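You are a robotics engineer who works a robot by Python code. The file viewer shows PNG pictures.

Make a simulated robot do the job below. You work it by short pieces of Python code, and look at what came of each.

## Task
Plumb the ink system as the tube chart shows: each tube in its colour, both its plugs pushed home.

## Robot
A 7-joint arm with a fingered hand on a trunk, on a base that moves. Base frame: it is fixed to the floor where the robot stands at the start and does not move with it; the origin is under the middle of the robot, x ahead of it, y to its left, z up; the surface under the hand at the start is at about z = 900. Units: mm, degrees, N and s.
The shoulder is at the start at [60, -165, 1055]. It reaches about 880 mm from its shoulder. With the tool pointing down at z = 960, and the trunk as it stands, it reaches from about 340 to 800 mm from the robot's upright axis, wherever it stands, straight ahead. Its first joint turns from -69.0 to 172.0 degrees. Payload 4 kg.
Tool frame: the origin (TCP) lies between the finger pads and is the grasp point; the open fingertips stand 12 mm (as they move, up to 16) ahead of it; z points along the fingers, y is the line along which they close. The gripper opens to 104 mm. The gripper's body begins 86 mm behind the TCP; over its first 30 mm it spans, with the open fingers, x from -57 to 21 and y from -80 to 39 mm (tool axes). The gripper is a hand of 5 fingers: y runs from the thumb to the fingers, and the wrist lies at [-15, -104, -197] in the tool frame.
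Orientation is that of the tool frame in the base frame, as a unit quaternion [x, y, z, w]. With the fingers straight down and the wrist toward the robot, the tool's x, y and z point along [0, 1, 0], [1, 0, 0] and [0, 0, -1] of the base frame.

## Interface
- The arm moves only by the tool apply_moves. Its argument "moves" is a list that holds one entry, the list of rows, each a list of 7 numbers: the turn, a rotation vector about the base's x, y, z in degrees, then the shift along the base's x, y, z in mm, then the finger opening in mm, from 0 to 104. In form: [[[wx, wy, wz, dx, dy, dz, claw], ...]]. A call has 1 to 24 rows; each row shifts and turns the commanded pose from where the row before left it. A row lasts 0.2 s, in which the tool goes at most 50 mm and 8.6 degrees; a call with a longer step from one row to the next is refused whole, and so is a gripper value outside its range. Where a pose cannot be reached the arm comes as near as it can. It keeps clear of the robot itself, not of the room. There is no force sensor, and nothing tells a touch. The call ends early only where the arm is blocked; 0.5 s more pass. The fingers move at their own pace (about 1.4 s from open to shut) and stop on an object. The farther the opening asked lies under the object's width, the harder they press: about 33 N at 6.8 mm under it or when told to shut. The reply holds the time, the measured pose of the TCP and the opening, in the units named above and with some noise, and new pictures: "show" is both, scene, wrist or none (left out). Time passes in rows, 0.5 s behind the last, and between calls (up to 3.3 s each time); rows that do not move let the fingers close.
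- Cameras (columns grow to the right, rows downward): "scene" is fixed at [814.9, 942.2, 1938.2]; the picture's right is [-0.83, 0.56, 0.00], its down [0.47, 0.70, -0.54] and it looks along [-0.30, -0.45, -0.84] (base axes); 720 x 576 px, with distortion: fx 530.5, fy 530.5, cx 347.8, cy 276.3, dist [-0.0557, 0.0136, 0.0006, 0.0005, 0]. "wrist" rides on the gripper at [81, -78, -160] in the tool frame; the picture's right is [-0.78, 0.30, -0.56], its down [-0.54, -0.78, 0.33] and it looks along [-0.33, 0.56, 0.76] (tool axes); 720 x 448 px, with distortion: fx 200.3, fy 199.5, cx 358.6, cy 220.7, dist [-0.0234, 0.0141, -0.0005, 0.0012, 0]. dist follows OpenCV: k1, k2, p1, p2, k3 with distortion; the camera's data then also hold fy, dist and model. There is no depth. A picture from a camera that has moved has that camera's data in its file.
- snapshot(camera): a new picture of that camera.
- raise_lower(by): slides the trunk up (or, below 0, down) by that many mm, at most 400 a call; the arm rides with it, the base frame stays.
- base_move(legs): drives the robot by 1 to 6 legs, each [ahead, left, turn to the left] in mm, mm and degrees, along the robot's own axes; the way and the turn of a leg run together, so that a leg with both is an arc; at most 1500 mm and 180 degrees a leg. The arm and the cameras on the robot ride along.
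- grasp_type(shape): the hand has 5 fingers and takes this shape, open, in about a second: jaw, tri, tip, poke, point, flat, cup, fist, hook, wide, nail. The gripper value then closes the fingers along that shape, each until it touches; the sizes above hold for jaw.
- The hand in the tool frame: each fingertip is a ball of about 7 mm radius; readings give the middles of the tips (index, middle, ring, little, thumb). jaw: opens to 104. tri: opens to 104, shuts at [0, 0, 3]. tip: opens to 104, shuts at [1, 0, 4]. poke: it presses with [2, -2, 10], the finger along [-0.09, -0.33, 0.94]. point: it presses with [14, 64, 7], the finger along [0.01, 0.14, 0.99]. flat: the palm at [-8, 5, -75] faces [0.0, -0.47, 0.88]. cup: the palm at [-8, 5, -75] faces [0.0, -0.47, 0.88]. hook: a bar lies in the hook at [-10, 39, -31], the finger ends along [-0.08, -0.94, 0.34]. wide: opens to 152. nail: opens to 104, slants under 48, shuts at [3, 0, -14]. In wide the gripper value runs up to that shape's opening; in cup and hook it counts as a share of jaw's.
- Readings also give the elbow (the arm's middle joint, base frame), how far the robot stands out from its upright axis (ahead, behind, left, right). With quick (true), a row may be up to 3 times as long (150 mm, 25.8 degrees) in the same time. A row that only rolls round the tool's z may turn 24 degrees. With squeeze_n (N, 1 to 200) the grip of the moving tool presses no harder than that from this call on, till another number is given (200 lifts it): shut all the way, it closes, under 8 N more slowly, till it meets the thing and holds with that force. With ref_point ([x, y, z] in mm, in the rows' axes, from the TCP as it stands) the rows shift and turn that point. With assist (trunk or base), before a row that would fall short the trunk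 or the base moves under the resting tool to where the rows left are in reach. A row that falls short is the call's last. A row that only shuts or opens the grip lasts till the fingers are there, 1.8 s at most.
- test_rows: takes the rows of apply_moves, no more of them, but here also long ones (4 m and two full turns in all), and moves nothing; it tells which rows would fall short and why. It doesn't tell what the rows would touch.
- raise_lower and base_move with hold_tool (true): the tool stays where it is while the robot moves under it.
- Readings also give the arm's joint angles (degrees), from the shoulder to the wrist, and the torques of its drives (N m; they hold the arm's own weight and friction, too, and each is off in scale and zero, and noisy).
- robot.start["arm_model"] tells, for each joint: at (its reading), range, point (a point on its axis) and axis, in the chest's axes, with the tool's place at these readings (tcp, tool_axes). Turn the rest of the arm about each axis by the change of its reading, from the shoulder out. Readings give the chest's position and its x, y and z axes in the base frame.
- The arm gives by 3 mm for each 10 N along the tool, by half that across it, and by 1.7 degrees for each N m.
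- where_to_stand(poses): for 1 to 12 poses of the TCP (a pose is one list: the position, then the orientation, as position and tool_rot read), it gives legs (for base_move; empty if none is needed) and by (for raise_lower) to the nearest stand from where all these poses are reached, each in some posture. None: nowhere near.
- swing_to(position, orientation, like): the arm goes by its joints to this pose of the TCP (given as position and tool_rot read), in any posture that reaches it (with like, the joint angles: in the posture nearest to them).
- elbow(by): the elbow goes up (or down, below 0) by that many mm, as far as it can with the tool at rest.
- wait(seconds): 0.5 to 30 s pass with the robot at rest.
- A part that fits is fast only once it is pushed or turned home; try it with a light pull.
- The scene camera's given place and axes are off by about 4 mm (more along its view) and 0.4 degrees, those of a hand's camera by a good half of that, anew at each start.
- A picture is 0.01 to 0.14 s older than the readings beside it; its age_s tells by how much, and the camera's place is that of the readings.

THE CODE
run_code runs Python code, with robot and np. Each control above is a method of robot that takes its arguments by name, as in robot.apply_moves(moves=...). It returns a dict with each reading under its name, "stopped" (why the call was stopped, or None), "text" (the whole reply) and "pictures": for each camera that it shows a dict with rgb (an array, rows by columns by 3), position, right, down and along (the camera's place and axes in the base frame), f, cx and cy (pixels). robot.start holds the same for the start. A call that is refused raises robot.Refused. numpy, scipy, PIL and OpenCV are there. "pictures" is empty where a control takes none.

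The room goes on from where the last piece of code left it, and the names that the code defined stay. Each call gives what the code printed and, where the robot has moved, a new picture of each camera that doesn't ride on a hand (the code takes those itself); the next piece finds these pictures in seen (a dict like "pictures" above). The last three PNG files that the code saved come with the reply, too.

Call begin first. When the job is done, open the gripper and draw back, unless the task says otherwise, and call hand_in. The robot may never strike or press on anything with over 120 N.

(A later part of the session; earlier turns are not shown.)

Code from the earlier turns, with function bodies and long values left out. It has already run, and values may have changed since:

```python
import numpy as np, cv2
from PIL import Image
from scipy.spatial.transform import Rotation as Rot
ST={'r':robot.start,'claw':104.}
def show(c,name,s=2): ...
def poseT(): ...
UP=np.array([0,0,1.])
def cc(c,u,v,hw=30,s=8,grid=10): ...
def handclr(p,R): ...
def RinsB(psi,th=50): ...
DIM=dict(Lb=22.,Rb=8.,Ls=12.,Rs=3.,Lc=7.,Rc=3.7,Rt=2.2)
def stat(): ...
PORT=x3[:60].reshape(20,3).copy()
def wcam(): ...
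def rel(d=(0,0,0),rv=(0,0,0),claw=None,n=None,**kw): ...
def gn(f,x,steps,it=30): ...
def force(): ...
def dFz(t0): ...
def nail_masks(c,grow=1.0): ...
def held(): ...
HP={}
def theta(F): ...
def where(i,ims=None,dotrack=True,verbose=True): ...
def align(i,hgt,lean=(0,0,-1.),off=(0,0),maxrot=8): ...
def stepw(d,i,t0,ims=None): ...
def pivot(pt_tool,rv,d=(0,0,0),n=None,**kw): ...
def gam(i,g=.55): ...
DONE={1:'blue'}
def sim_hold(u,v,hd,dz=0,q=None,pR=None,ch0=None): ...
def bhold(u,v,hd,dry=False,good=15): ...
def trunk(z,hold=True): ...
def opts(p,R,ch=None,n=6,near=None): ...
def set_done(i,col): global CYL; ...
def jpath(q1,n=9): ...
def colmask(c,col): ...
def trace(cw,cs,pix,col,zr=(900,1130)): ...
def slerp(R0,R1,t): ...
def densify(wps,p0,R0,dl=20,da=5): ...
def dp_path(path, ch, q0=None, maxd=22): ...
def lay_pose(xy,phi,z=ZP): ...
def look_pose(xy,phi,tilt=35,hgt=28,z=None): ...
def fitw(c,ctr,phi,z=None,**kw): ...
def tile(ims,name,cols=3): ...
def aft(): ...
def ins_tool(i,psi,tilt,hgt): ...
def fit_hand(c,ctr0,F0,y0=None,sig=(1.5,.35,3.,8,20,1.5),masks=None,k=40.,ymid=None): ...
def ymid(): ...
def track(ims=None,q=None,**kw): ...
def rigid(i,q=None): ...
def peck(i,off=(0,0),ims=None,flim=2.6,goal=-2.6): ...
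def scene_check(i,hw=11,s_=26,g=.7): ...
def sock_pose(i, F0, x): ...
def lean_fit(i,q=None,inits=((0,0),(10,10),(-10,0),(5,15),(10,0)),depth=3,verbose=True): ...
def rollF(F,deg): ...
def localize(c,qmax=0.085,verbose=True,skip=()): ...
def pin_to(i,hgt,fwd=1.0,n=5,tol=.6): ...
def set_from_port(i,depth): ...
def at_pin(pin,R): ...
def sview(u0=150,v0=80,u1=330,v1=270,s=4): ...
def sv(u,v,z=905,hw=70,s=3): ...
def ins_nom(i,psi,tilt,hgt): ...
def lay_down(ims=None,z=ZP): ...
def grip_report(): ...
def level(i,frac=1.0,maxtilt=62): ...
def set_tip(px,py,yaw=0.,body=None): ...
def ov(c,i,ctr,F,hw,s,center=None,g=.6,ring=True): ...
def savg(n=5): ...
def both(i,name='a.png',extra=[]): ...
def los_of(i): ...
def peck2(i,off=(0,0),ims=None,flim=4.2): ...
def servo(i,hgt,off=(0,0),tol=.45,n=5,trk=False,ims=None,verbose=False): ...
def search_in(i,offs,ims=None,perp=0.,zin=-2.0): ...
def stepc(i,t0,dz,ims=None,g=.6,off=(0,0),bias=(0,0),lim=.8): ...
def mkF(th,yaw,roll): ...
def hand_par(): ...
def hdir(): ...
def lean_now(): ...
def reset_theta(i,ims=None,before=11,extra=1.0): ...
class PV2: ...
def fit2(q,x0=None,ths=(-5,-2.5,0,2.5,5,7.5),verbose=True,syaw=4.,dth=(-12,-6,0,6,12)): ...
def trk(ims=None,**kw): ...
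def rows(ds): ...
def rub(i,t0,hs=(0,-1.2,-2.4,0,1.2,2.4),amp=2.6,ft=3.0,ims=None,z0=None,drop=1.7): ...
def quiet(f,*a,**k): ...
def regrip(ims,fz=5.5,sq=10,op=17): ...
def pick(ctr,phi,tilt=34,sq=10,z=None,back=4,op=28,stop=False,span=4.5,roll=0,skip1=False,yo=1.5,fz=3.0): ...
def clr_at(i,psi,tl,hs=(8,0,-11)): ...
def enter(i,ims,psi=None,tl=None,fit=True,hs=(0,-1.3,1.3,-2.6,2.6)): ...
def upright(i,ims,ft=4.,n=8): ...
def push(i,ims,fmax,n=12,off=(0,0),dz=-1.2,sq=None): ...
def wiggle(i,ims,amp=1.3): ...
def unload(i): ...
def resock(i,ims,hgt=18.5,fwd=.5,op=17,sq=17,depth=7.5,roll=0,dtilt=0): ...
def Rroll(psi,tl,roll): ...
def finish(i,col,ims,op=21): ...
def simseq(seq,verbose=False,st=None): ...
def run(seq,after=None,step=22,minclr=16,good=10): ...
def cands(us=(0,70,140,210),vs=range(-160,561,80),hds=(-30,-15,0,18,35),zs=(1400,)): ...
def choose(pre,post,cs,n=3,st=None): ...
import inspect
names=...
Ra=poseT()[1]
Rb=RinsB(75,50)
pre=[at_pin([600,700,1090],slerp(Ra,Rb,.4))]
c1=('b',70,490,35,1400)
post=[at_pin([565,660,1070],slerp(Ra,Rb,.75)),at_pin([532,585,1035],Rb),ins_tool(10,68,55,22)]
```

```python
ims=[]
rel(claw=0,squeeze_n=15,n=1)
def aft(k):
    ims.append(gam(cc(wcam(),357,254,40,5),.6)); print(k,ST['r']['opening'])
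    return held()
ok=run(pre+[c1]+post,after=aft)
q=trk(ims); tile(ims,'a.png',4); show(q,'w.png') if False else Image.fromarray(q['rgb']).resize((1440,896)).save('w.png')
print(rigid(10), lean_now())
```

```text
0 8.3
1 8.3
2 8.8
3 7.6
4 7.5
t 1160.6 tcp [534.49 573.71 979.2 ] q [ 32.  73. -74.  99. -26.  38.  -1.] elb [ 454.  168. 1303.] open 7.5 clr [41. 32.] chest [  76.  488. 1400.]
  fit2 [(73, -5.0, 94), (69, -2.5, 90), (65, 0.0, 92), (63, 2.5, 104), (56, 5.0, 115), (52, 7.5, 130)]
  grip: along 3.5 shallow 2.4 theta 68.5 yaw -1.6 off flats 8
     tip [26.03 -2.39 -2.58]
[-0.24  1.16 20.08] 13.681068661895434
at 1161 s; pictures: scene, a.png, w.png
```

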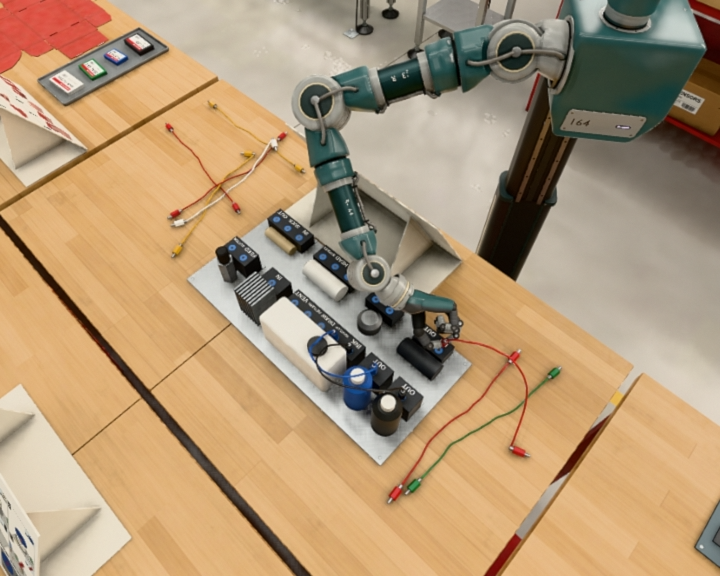

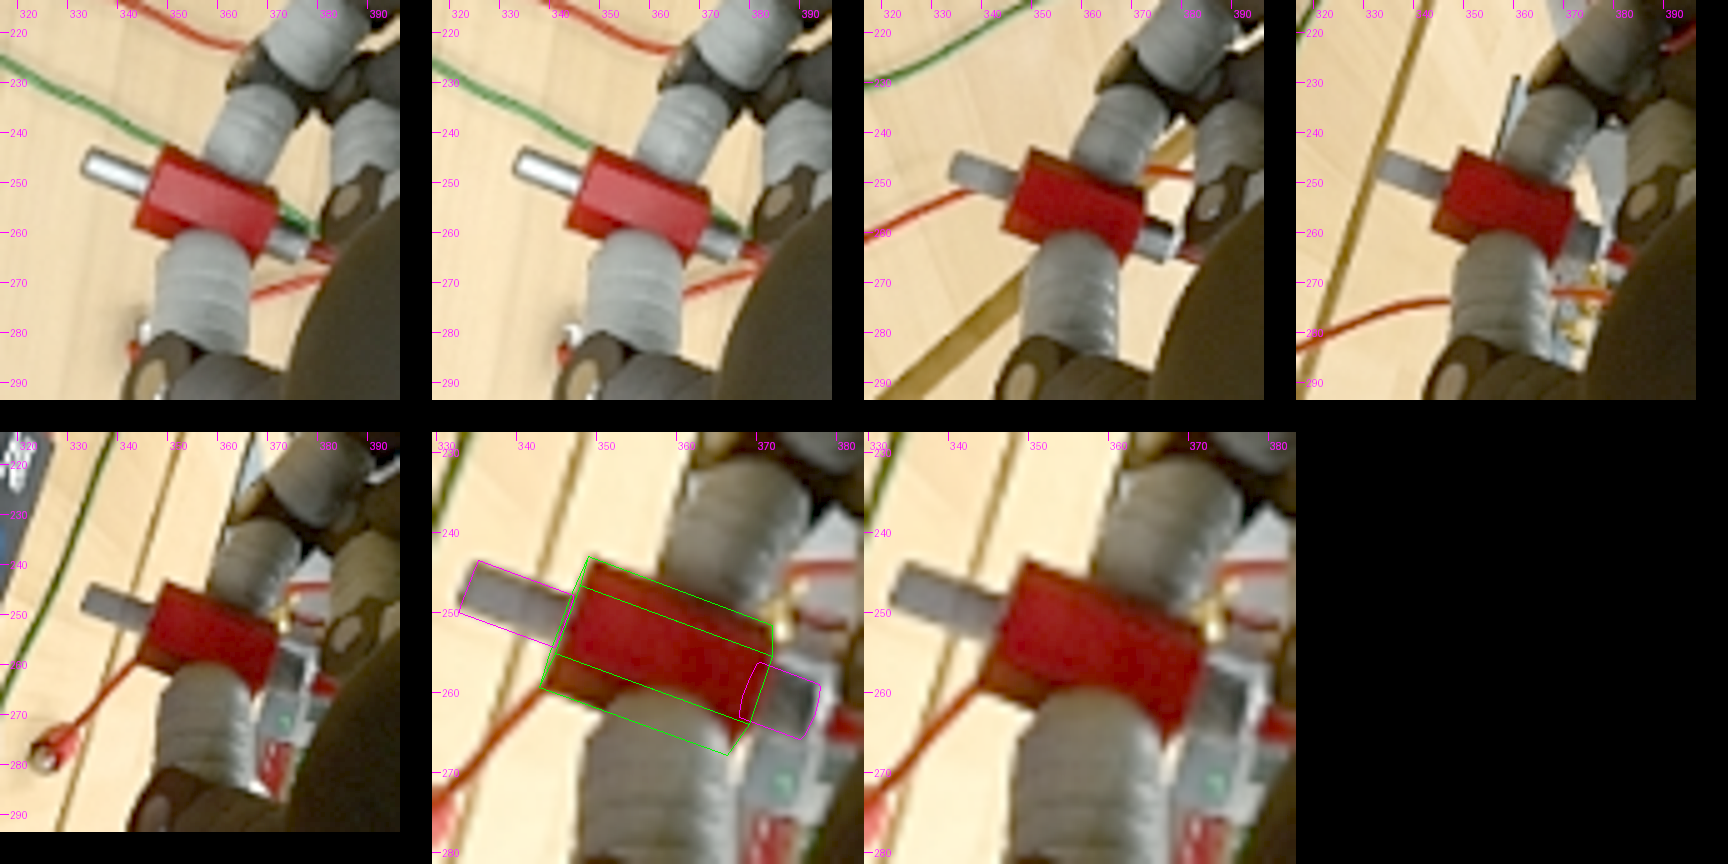

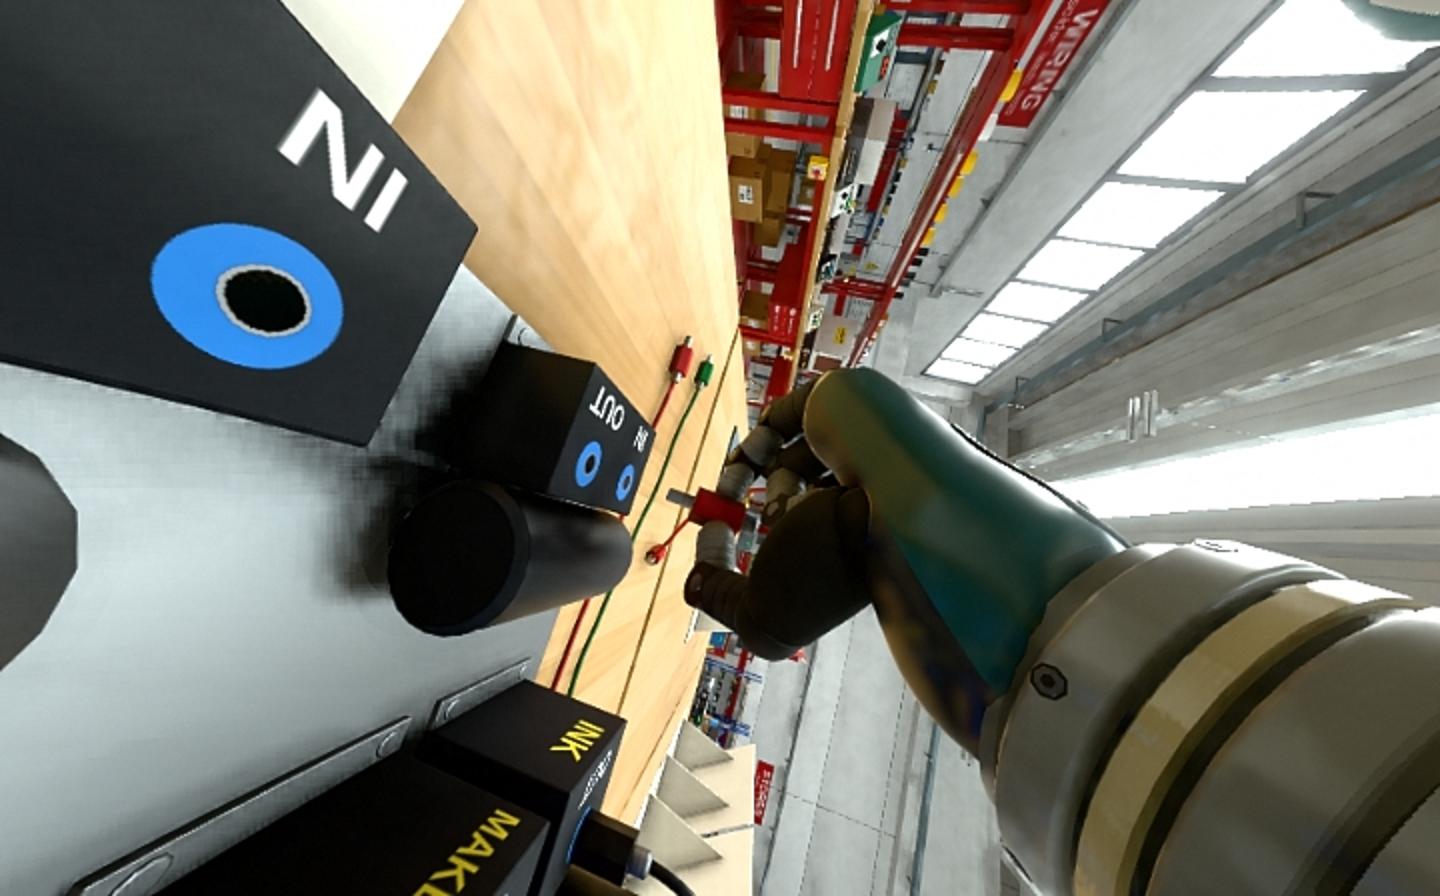

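```python
ims=[]
ok=enter(10,ims,fit=False); print(ok); tile(ims,'a.png',4)
```

```text
[-0.21 -0.3   7.14] lean 13.6
  peck: contact los -0.4 perp -0.0 z -1.0 | end z -1.0 F 4.6
  rub h 0.0 (at 0.8, y 0.0) z -1.4 F 4.0
  rub h -1.3 (at -1.2, y -0.5) z -0.6 F 2.2
  rub h 1.3 (at 0.7, y 0.1) z -1.2 F 3.0
  rub h -2.6 (at -2.0, y -0.1) z -0.7 F 5.1
  rub h 2.6 (at -0.4, y -0.3) z -0.9 F 3.3
False
at 1180 s; pictures: scene, a.png
```

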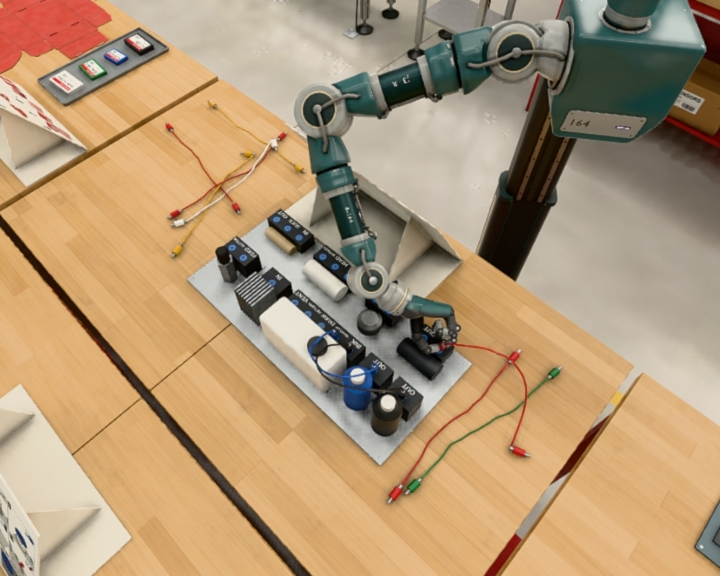

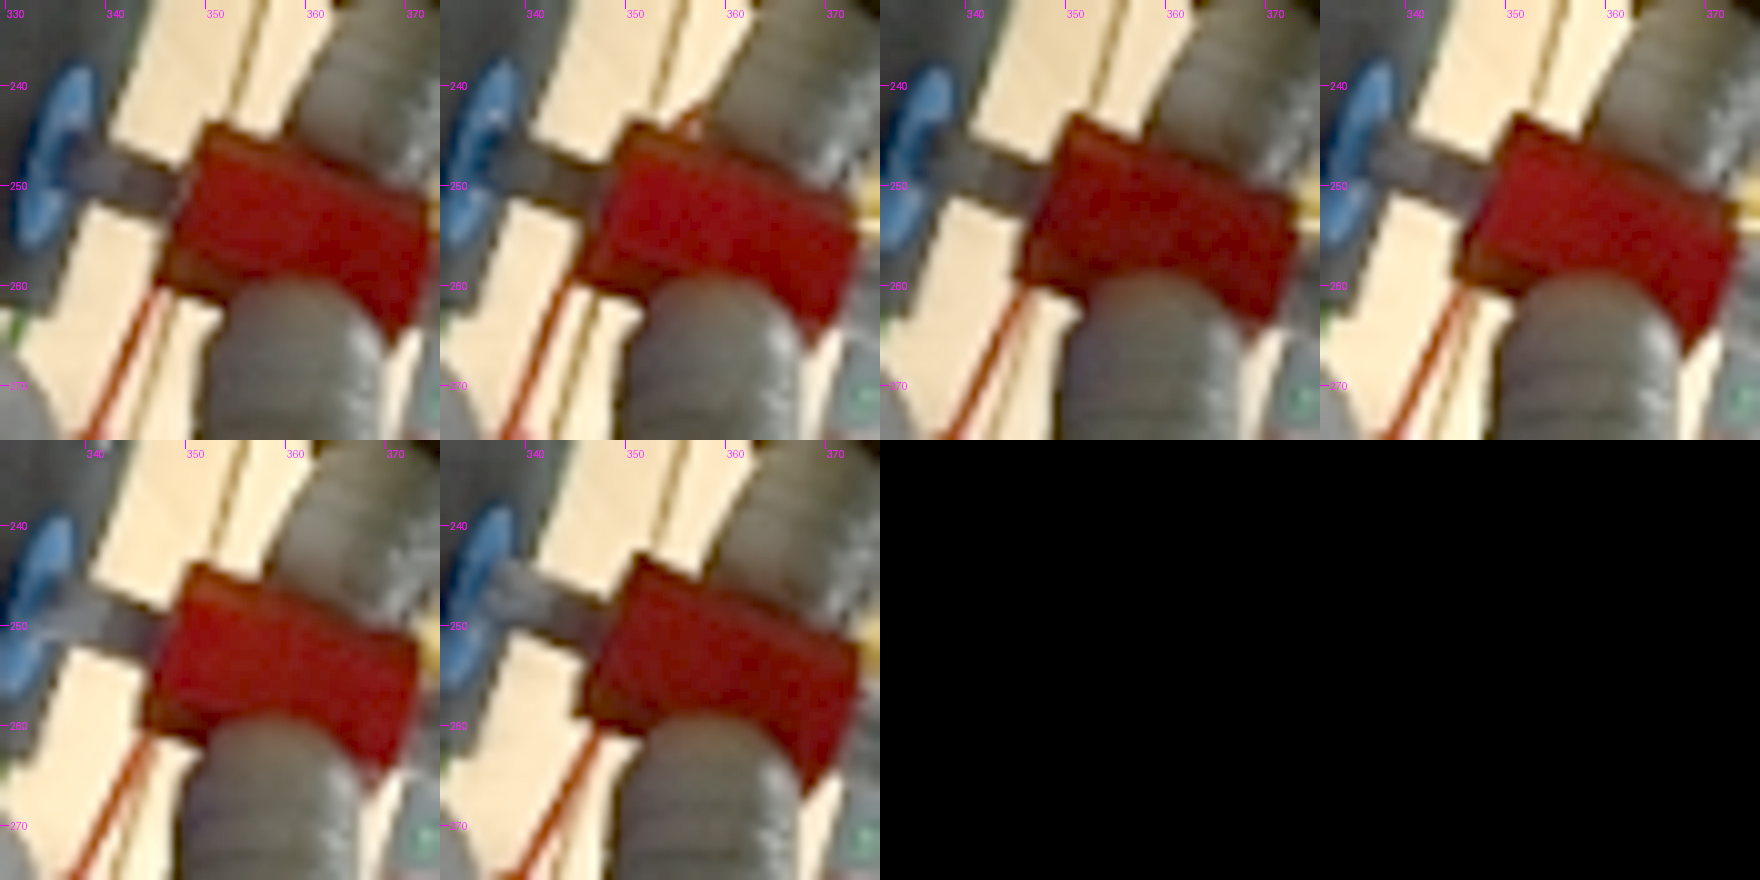

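```python
rel([0,0,7]); rel(); ims=[]
q=trk(ims); print(rigid(10,q), lean_now(), hdir(), los_of(10))
ims.append(sv(*PORT[10][:2],PORT[10][2]+10,25,8))
tile(ims,'a.png',3)
```

```text
  fit2 [(78, -5.0, 100), (74, -2.5, 92), (70, 0.0, 90), (65, 2.5, 96), (62, 5.0, 103), (56, 7.5, 108)]
  grip: along 3.3 shallow -0.5 theta 70.9 yaw -0.2 off flats 9
     tip [27.24 -2.08 -6.36]
[-1.73 -3.32  7.  ] 16.013443317599062 [ 0.37  0.93 -0.  ] [-0.06  1.    0.  ]
at 1182 s; pictures: scene, a.png
```

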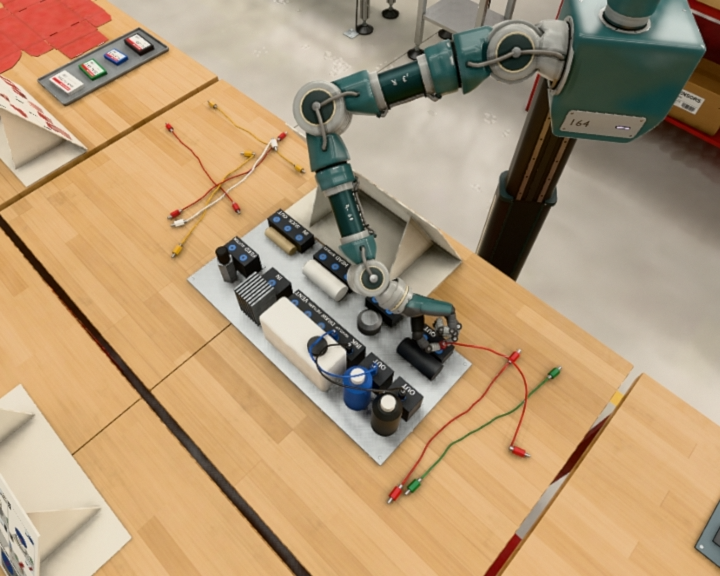

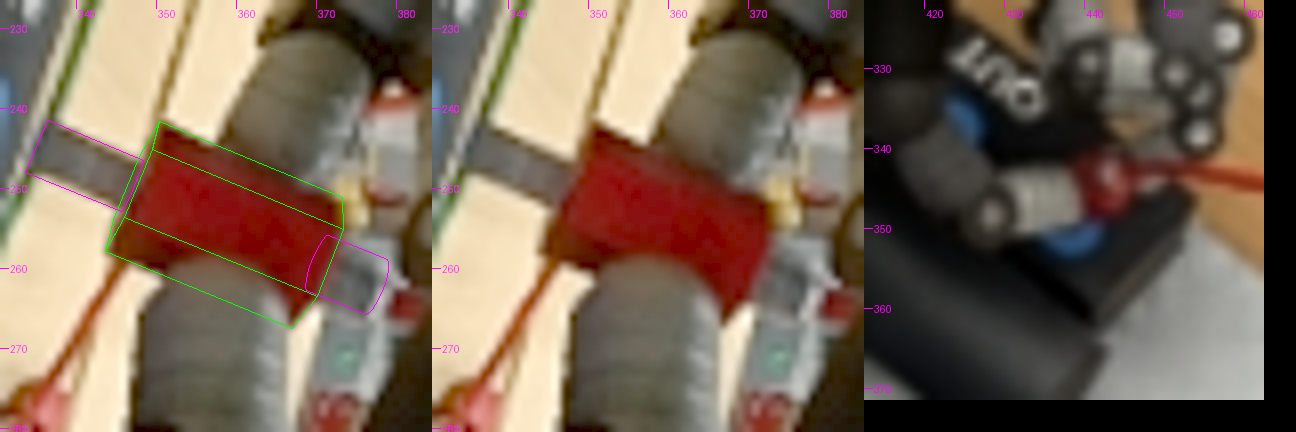

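```python
servo(10,7,tol=.7,n=4); both(10)
```

```text
d [-0.06 -0.31  7.08]
at 1182 s; pictures: scene, a.png
```

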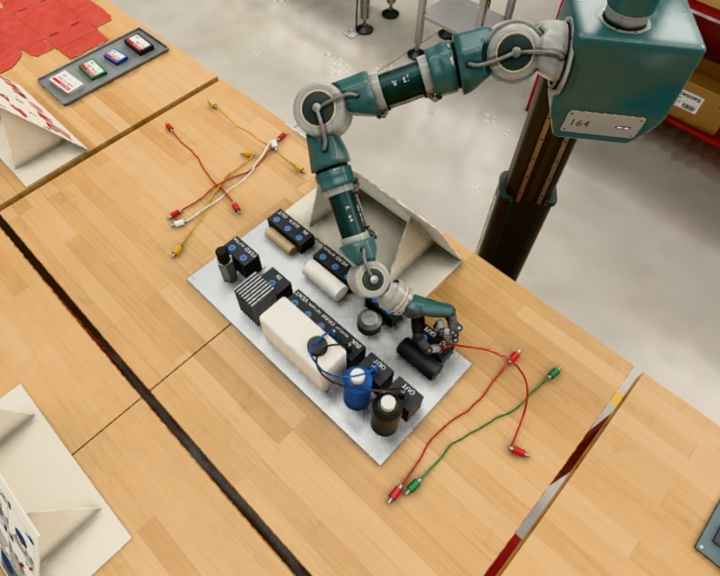

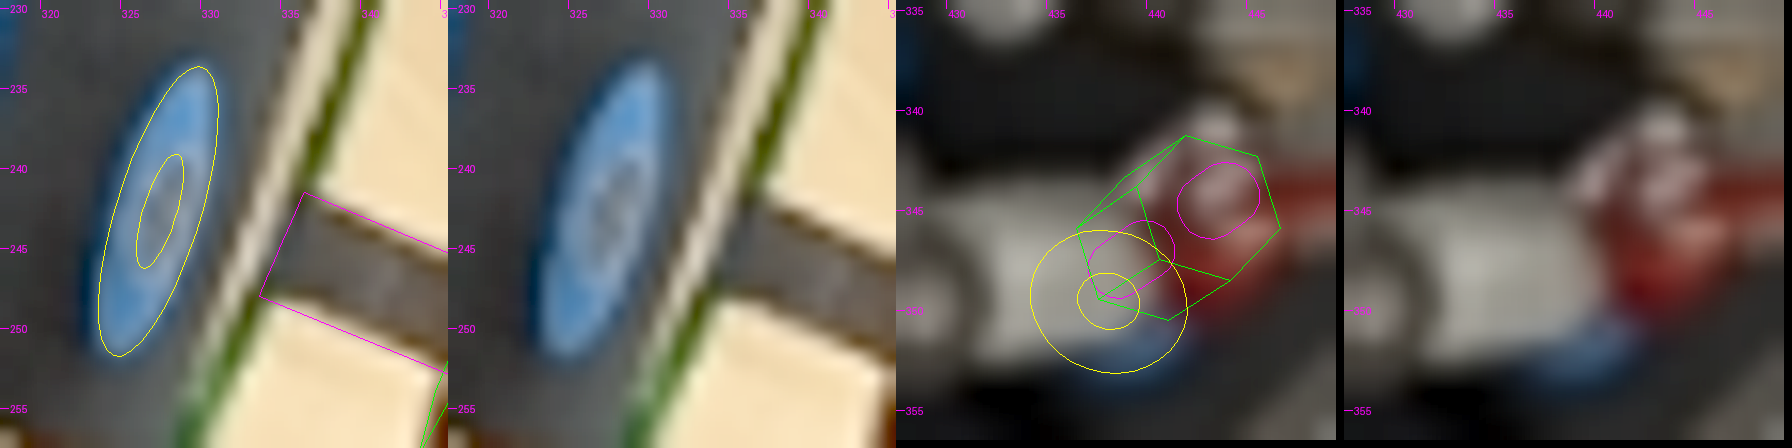

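```python
ims=[]
d,f=peck2(10,(0,0),ims,flim=2.8)
ql=HP['ql']; p,R=HP['p'],HP['R']
ims.append(ov(ql,10,p+R@HP['c'],R@HP['F'],14,16,PORT[10]+5*UP)); ims.append(ov(ql,10,p+R@HP['c'],None,14,16,PORT[10]+5*UP,ring=False))
tile(ims,'a.png',3)
```

```text
peck: contact los 0.4 perp -0.2 z -1.2 | end z -2.3 F 3.4
at 1189 s; pictures: scene, a.png
```

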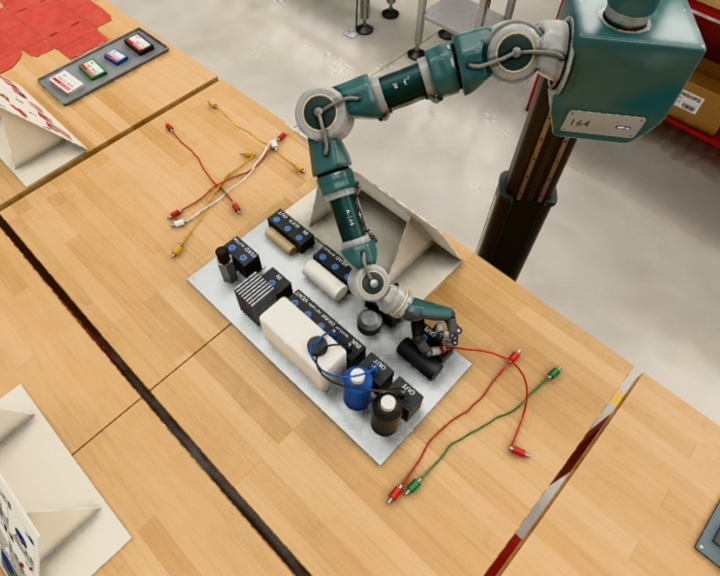

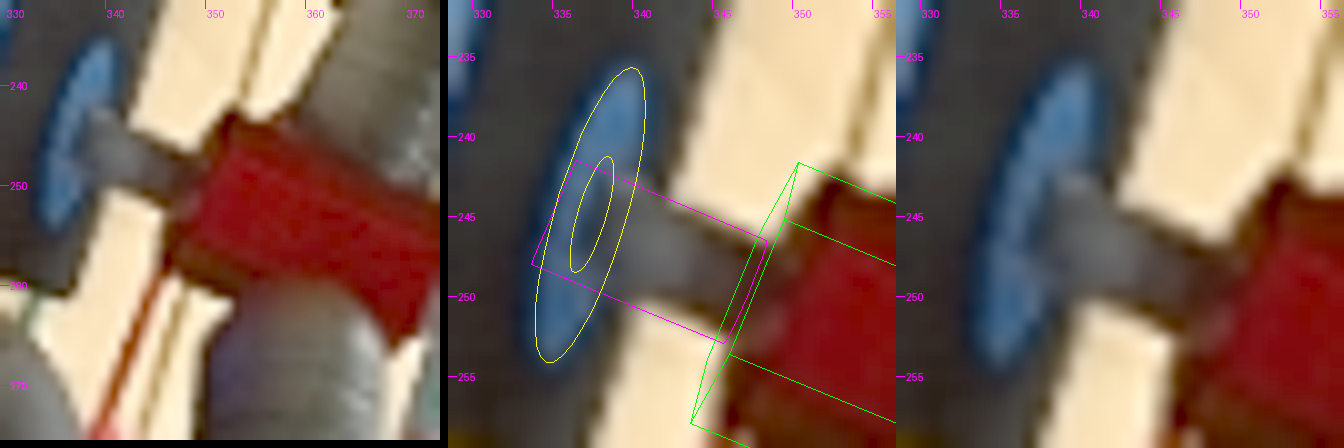

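```python
ims=[]
ok=rub(10,HP['t0'],hs=(-1.3,-2.6,-3.9,-5.2),ims=ims,z0=-2.0,ft=2.8,amp=2.4); print(ok); tile(ims,'a.png',4)
```

```text
rub h -1.3 (at -2.4, y -0.5) z -2.1 F 3.3
  rub h -2.6 (at -1.7, y 0.6) z -2.2 F 3.1
  rub h -3.9 (at -3.8, y 0.4) z -1.6 F 2.5
  rub h -5.2 (at -4.5, y 0.2) z -2.2 F 3.6
False
at 1198 s; pictures: scene, a.png
```

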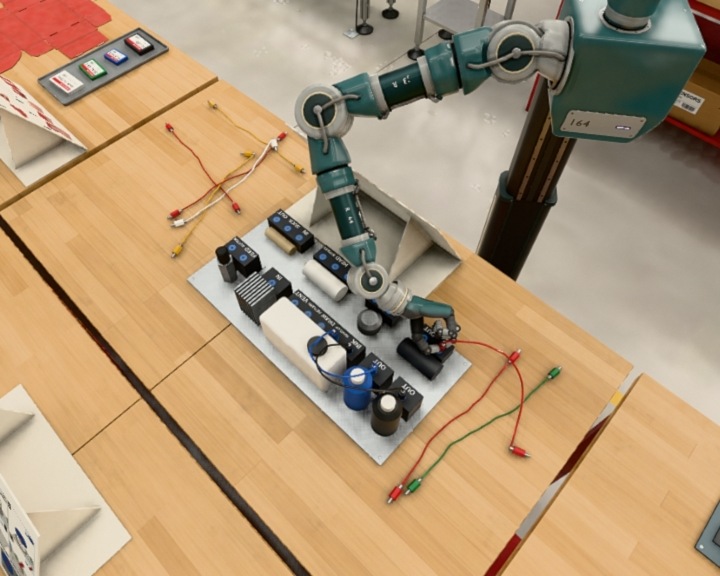

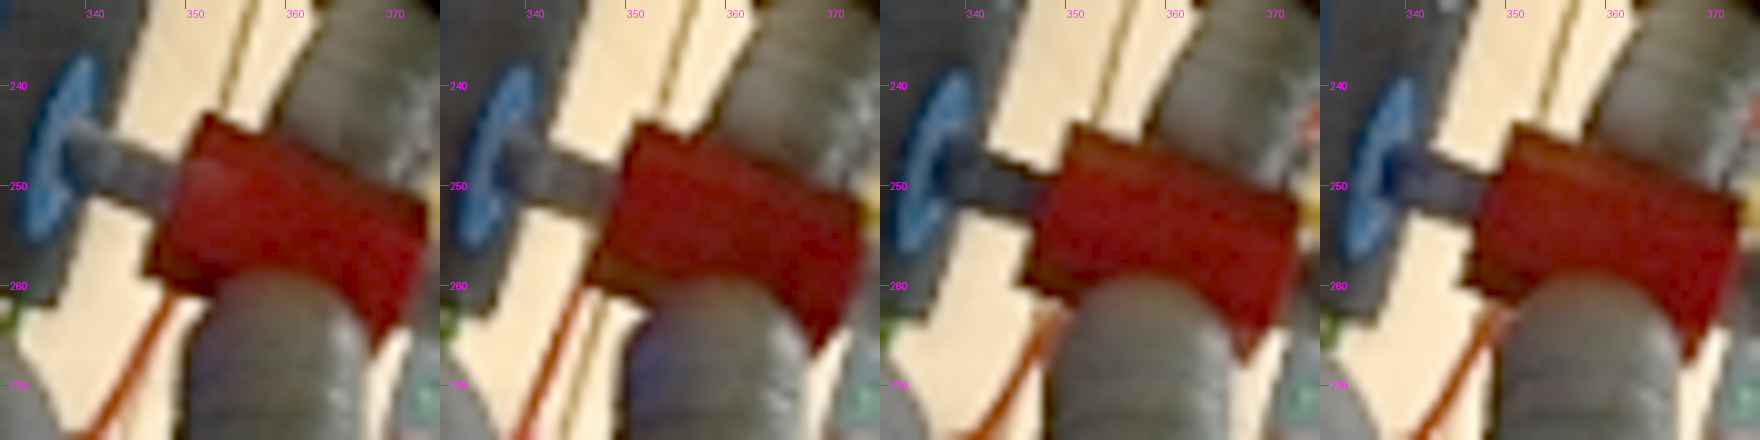

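```python
ims=[]
rigid(10); print((HP['p']+HP['R']@HP['c']-PORT[10]).round(1))
for k in range(4):
    f,d=stepc(10,HP['t0'],-.8,ims,g=.5,lim=.8)
    if f>6: break
tile(ims,'a.png',4)
```

```text
[ 0.2  1.6 18.9]
  dz -0.8 F 4.4 z -2.4 off [-0.1  1.6] op 7.7 ix 3.2
  dz -0.8 F 5.9 z -3.2 off [0.2 1.8] op 7.7 ix 3.2
  dz -0.8 F 6.7 z -3.5 off [0.1 0.9] op 7.7 ix 3.2
at 1200 s; pictures: scene, a.png
```

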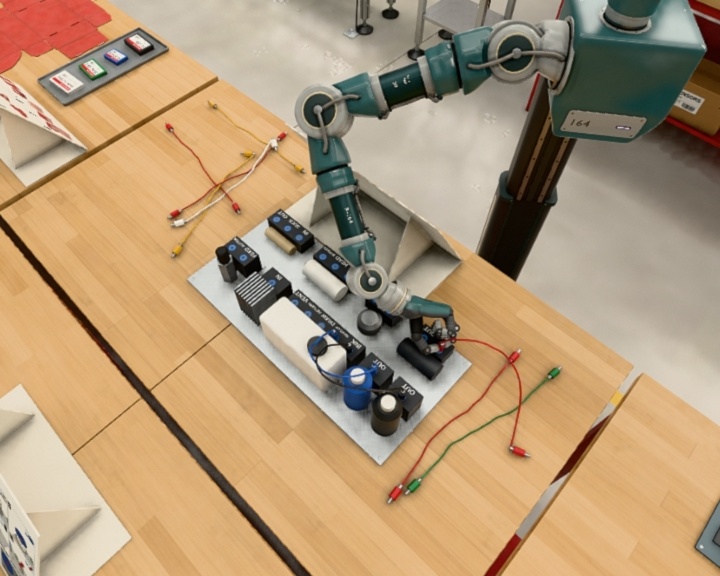

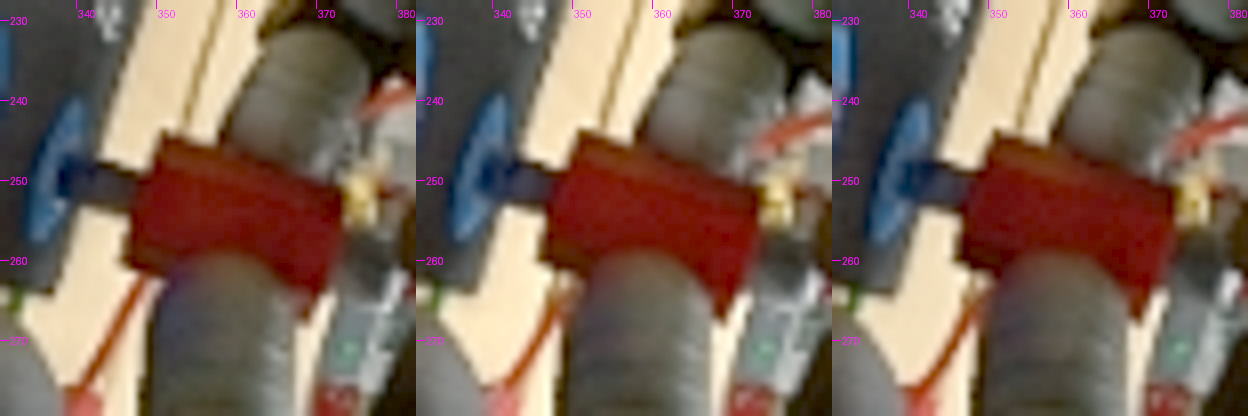

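```python
ims=[]
wiggle(10,ims,amp=1.2)
push(10,ims,11.5,n=7)
tile(ims,'a.png',4)
```

```text
wiggle F 5.1 z -4.3 op 7.7 ix 3.2
  wiggle F 3.1 z -4.0 op 7.7 ix 3.2
  dz -1.2 F 5.1 z -4.7 off [-0.1 -0.8] op 7.9 ix 3.2
  dz -1.2 F 5.7 z -5.1 off [-0.5 -0.8] op 7.7 ix 3.2
  dz -1.2 F 7.1 z -6.2 off [0.2 0.3] op 8.1 ix 3.2
  dz -1.2 F 9.3 z -6.9 off [ 0.2 -1. ] op 8.1 ix 3.2
  dz -1.2 F 10.2 z -7.3 off [-0.1 -0.9] op 8.1 ix 3.2
  dz -1.2 F 11.8 z -8.2 off [-0.1  0. ] op 8.4 ix 3.2
at 1207 s; pictures: scene, a.png
```

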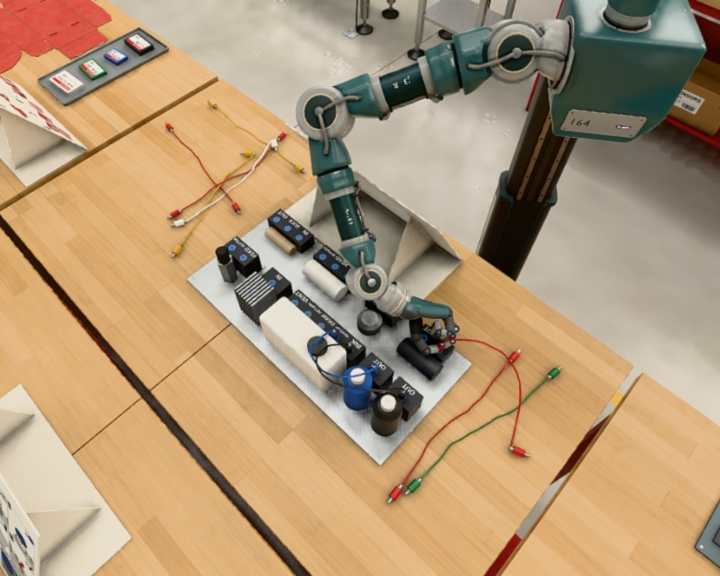

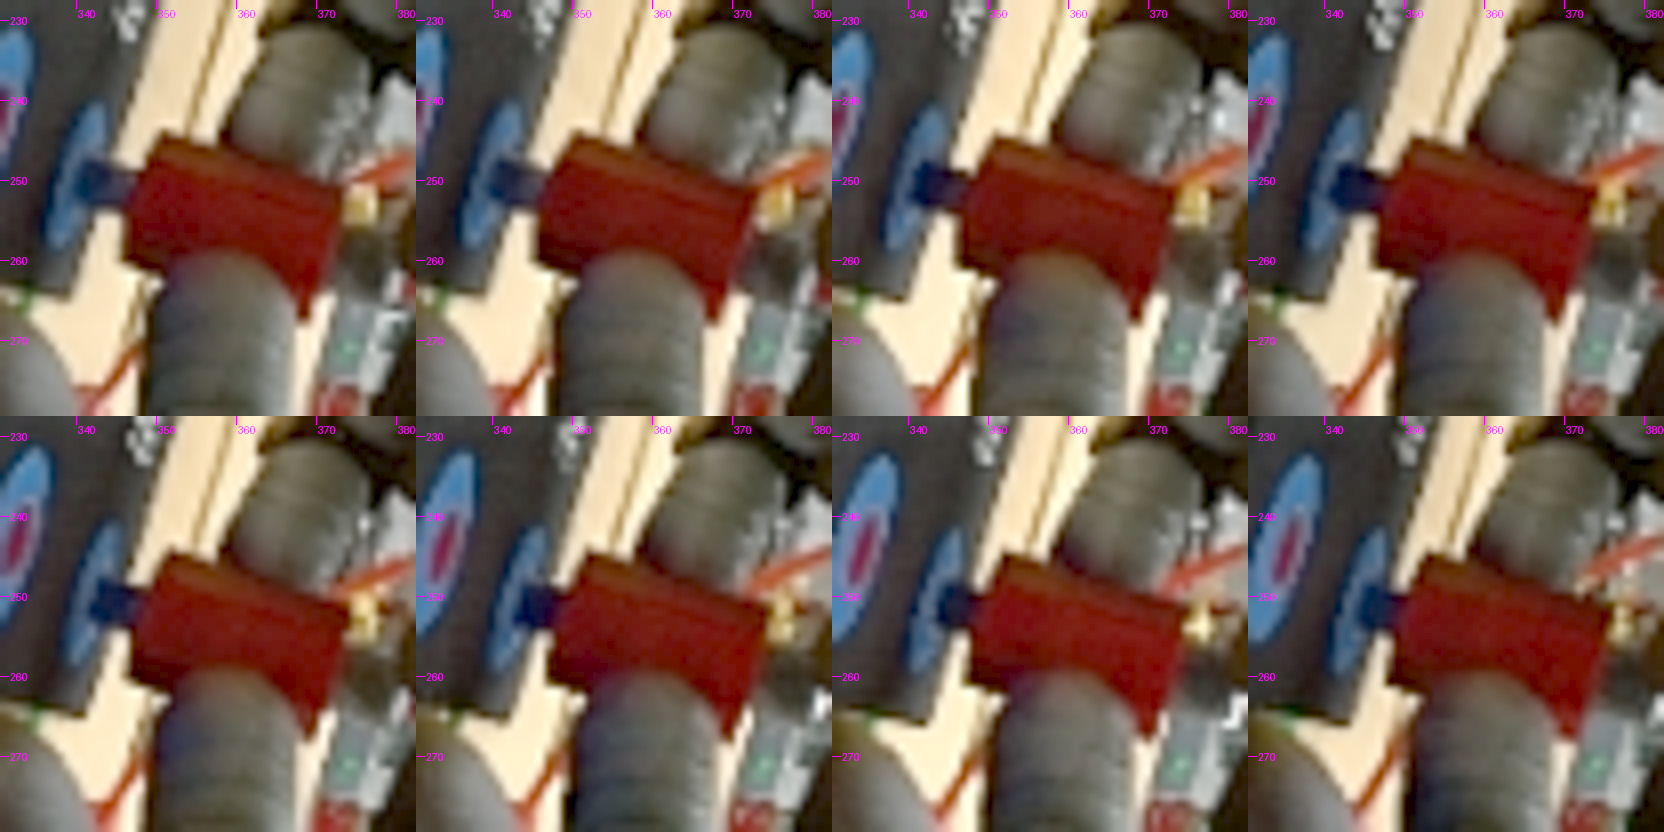

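```python
ims=[]
print(handclr(HP['p'],HP['R'])[0].round())
wiggle(10,ims,amp=1.0)
push(10,ims,18.5,n=9,sq=17)
tile(ims,'a.png',4)
```

```text
[ 6.  3. 10. 29. 31. 29. 26. 46. 63. 61. 73. 51.  4. 21. 23. 34. 42. 47. 58. 68. 72. 18. 16. 45.]
  wiggle F 11.5 z -8.2 op 8.4 ix 3.2
  wiggle F 10.9 z -8.3 op 8.3 ix 3.2
  dz -1.2 F 12.0 z -8.5 off [-0.   0.1] op 8.3 ix 3.2
  dz -1.2 F 14.6 z -9.0 off [-0.   0.5] op 8.4 ix 3.2
  dz -1.2 F 10.7 z -12.2 off [-0.2 -0.4] op 8.3 ix 3.2
  dz -1.2 F 10.2 z -12.7 off [-0.2 -0.3] op 8.3 ix 3.2
  dz -1.2 F 11.7 z -12.8 off [-0.2 -0.9] op 8.4 ix 3.2
  dz -1.2 F 14.3 z -13.1 off [-0.3 -0.8] op 8.6 ix 4.2
  dz -1.2 F 15.9 z -13.1 off [-0.2 -0.9] op 8.6 ix 4.2
  dz -1.2 F 24.7 z -11.7 off [-0.2  2.7] op 8.4 ix 9.2
at 1213 s; pictures: scene, a.png
```

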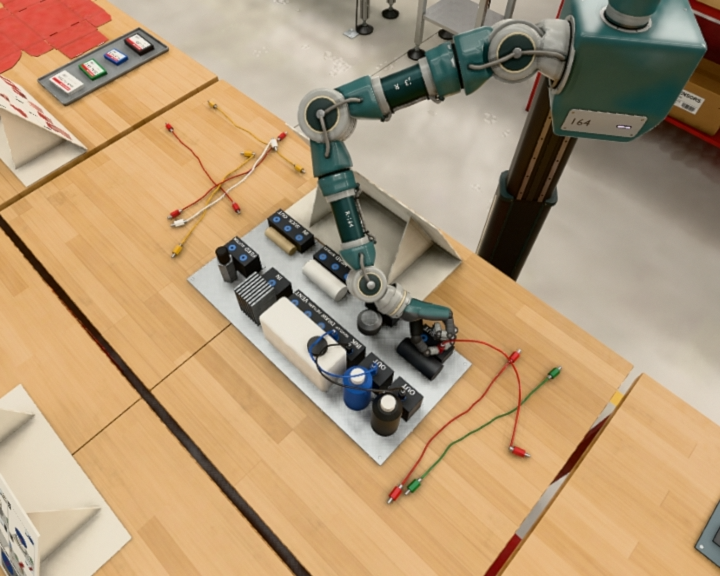

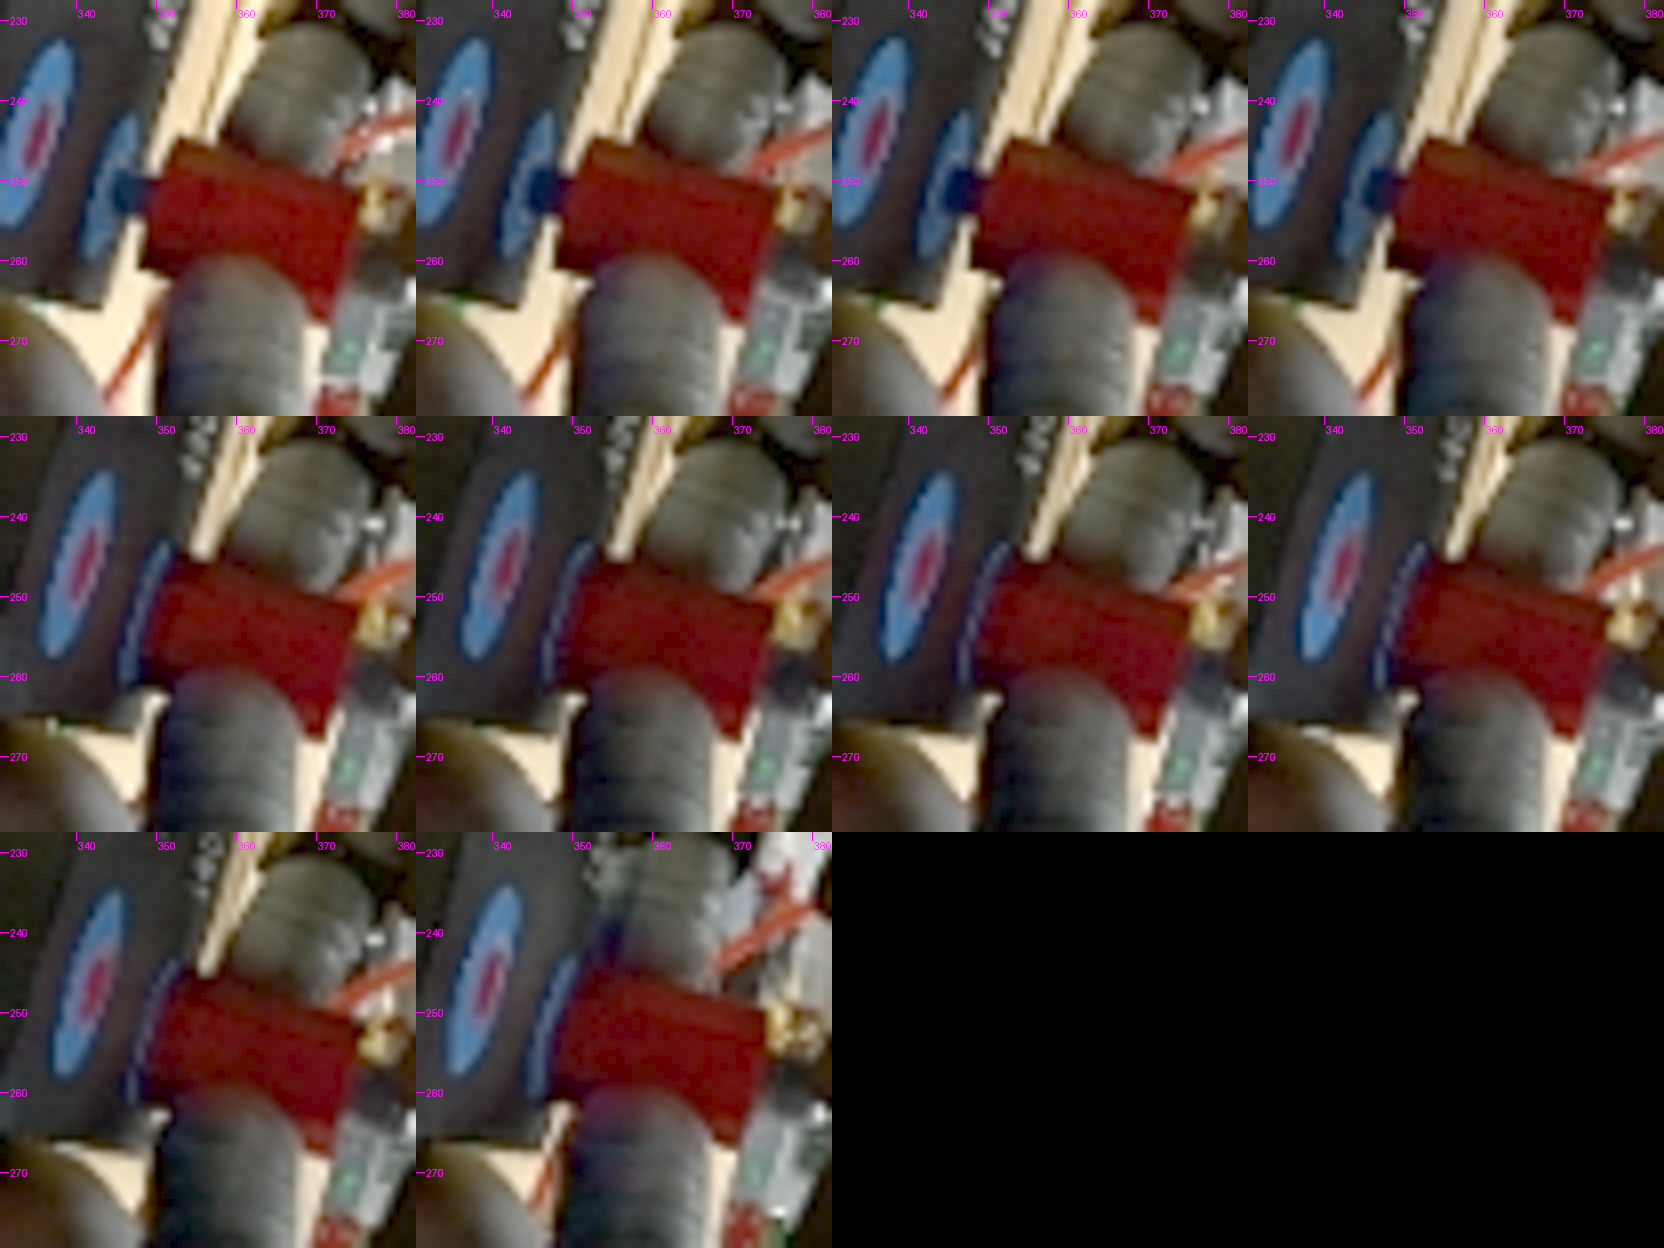

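```python
def push(i,ims,fmax,n=12,off=(0,0),dz=-1.2,sq=None,after=2):
    t0=HP['t0']
    if sq: rel(claw=0,squeeze_n=sq,n=1)
    z=rigid(i)[2]; f0=dFz(t0); left=None
    for k in range(n):
        f,d=stepc(i,t0,dz,ims,g=.5,bias=(-.05,-.15),off=off)
        if left is not None:
            left-=1
            if left<=0: break
        elif d-z<-1.9 and d<-9 and f0>8: left=after; print('  CLICK')
        z=d; f0=f
        if f>fmax or ST['r']['fingertips'][0][0]>7 or ST['r']['opening']<4.5: break
    return f,d
ims=[]
finish(10,'red',ims); tile(ims,'a.png',4); stat()
```

```text
unload/pull [(15.7, -10.8), (13.2, -10.6), (8.6, -9.6), (6.1, -8.9), (-6.0, -10.1)]
t 1219.6 tcp [535.19 568.03 957.2 ] q [ 30.  71. -74.  95. -24.  39.  -5.] elb [ 454.  177. 1293.] open 21.6 clr [30. -2.] chest [  75.  487. 1400.]
at 1220 s; pictures: scene, a.png
```

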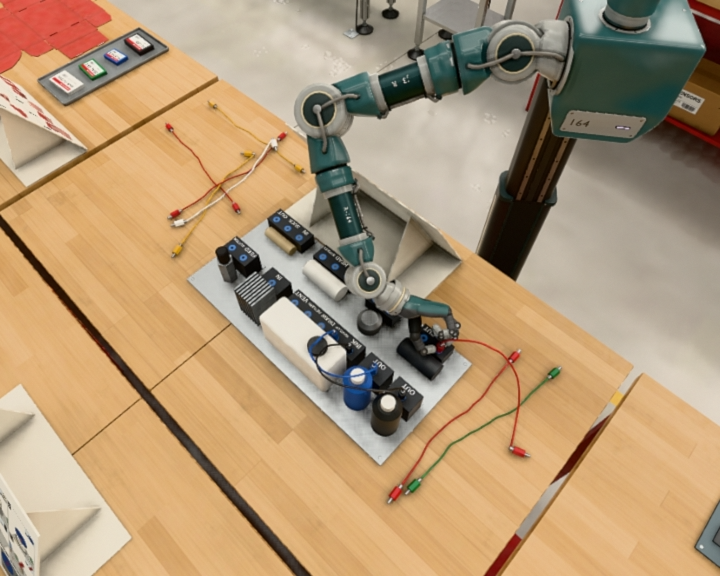

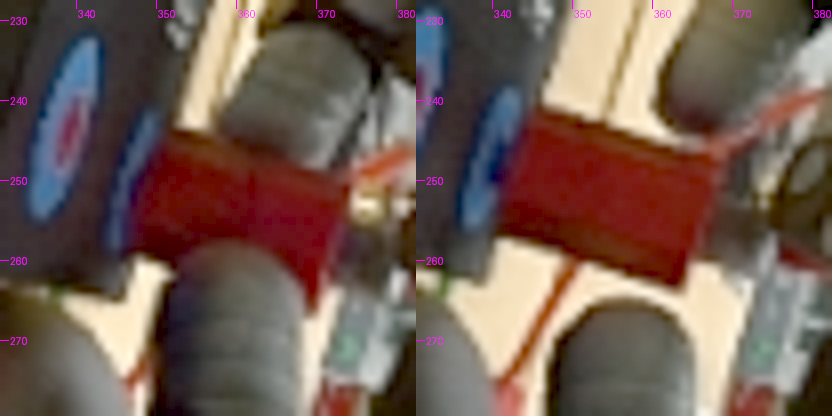

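```python
print(DIM)
def plug_h(i,q=None,ims=None):
    q=q or wcam(); ql=localize(q,verbose=False,skip=tuple(DONE))
    F0=np.array([[0,0,-1.],[1,0,0],[0,-1,0]]).T
    m,mi=nail_masks(q); best=[]
    for r in (0,20,40):
        ps=lambda x:(PORT[i]+[x[2],x[3],11+x[0]],Rot.from_rotvec([0,0,x[1]],degrees=True).as_matrix()@F0)
        x=np.array([0.,r,0,0])
        for band in (3,2):
            pv=PV2(ql,*ps(x),mask=None,band=band); x,rr=gn(lambda x:np.r_[pv.res(*ps(x)),x[2:]*60],x,[.4,3,.3,.3],it=10)
        best.append(((rr**2).mean(),x))
    e,x=min(best,key=lambda t:t[0]); print('gap',[(round(b[0]),b[1].round(1).tolist()) for b in best])
    if ims is not None:
        x0=x.copy(); x0[0]=0
        ims+=[ov(ql,i,*ps(x0),22,10),ov(ql,i,ps(x0)[0],None,22,10,ring=False)]
    return x[0]
ims=[]; plug_h(10,ims=ims); tile(ims,'a.png',4)
```

```text
{'Lb': 21.8, 'Rb': 7.55, 'Ls': 11.1, 'Rs': 3, 'Lc': 7, 'Rc': 3.2, 'Rt': 2.1}
gap [(108, [2.8, 3.9, 0.4, 0.1]), (107, [2.8, 3.7, 0.4, 0.1]), (108, [2.8, 65.8, 0.4, 0.1])]
at 1220 s; pictures: a.png
```

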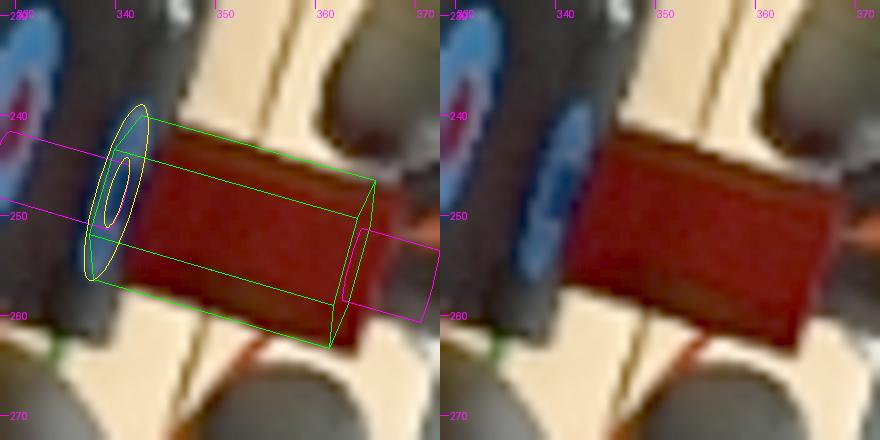

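```python
ims=[]
HP['t0']=force()[0]
resock(10,ims,hgt=17.5,depth=8.3,roll=3,sq=16)
push(10,ims,17,n=12)
tile(ims,'a.png',5)
```

```text
pin at [-0.13  0.48 16.67] y axis [-0.93  0.37  0.05]
(8.8, [2.9, 11.2, -14.7], [2.3, -12.2, -15.4]) [-0.  -1.  -1.2]
  dz -1.2 F -2.4 z -8.3 off [0.1 0. ] op 8.8 ix 2.9
  dz -1.2 F 0.7 z -8.2 off [ 0.1 -0.7] op 8.8 ix 2.9
  dz -1.2 F 2.6 z -8.5 off [ 0.1 -0.5] op 8.8 ix 2.9
  dz -1.2 F 5.4 z -9.2 off [-0.1  1. ] op 8.9 ix 2.9
  dz -1.2 F 7.6 z -9.6 off [-0.  1.] op 8.9 ix 2.9
  dz -1.2 F 8.1 z -10.7 off [0.1 0.6] op 9.3 ix 2.9
  dz -1.2 F 8.7 z -11.9 off [-0.1 -0.4] op 9.4 ix 2.9
  dz -1.2 F 9.4 z -12.2 off [-0.3 -0.3] op 9.5 ix 2.9
  dz -1.2 F 10.4 z -12.3 off [-0.3 -0.8] op 9.5 ix 2.9
  dz -1.2 F 12.7 z -13.4 off [ 0.1 -0.1] op 9.6 ix 2.9
  dz -1.2 F 13.1 z -14.5 off [-0.1 -0.2] op 9.7 ix 2.9
  dz -1.2 F 12.5 z -15.7 off [-0.3 -0.2] op 9.0 ix 2.9
at 1234 s; pictures: scene, a.png
```

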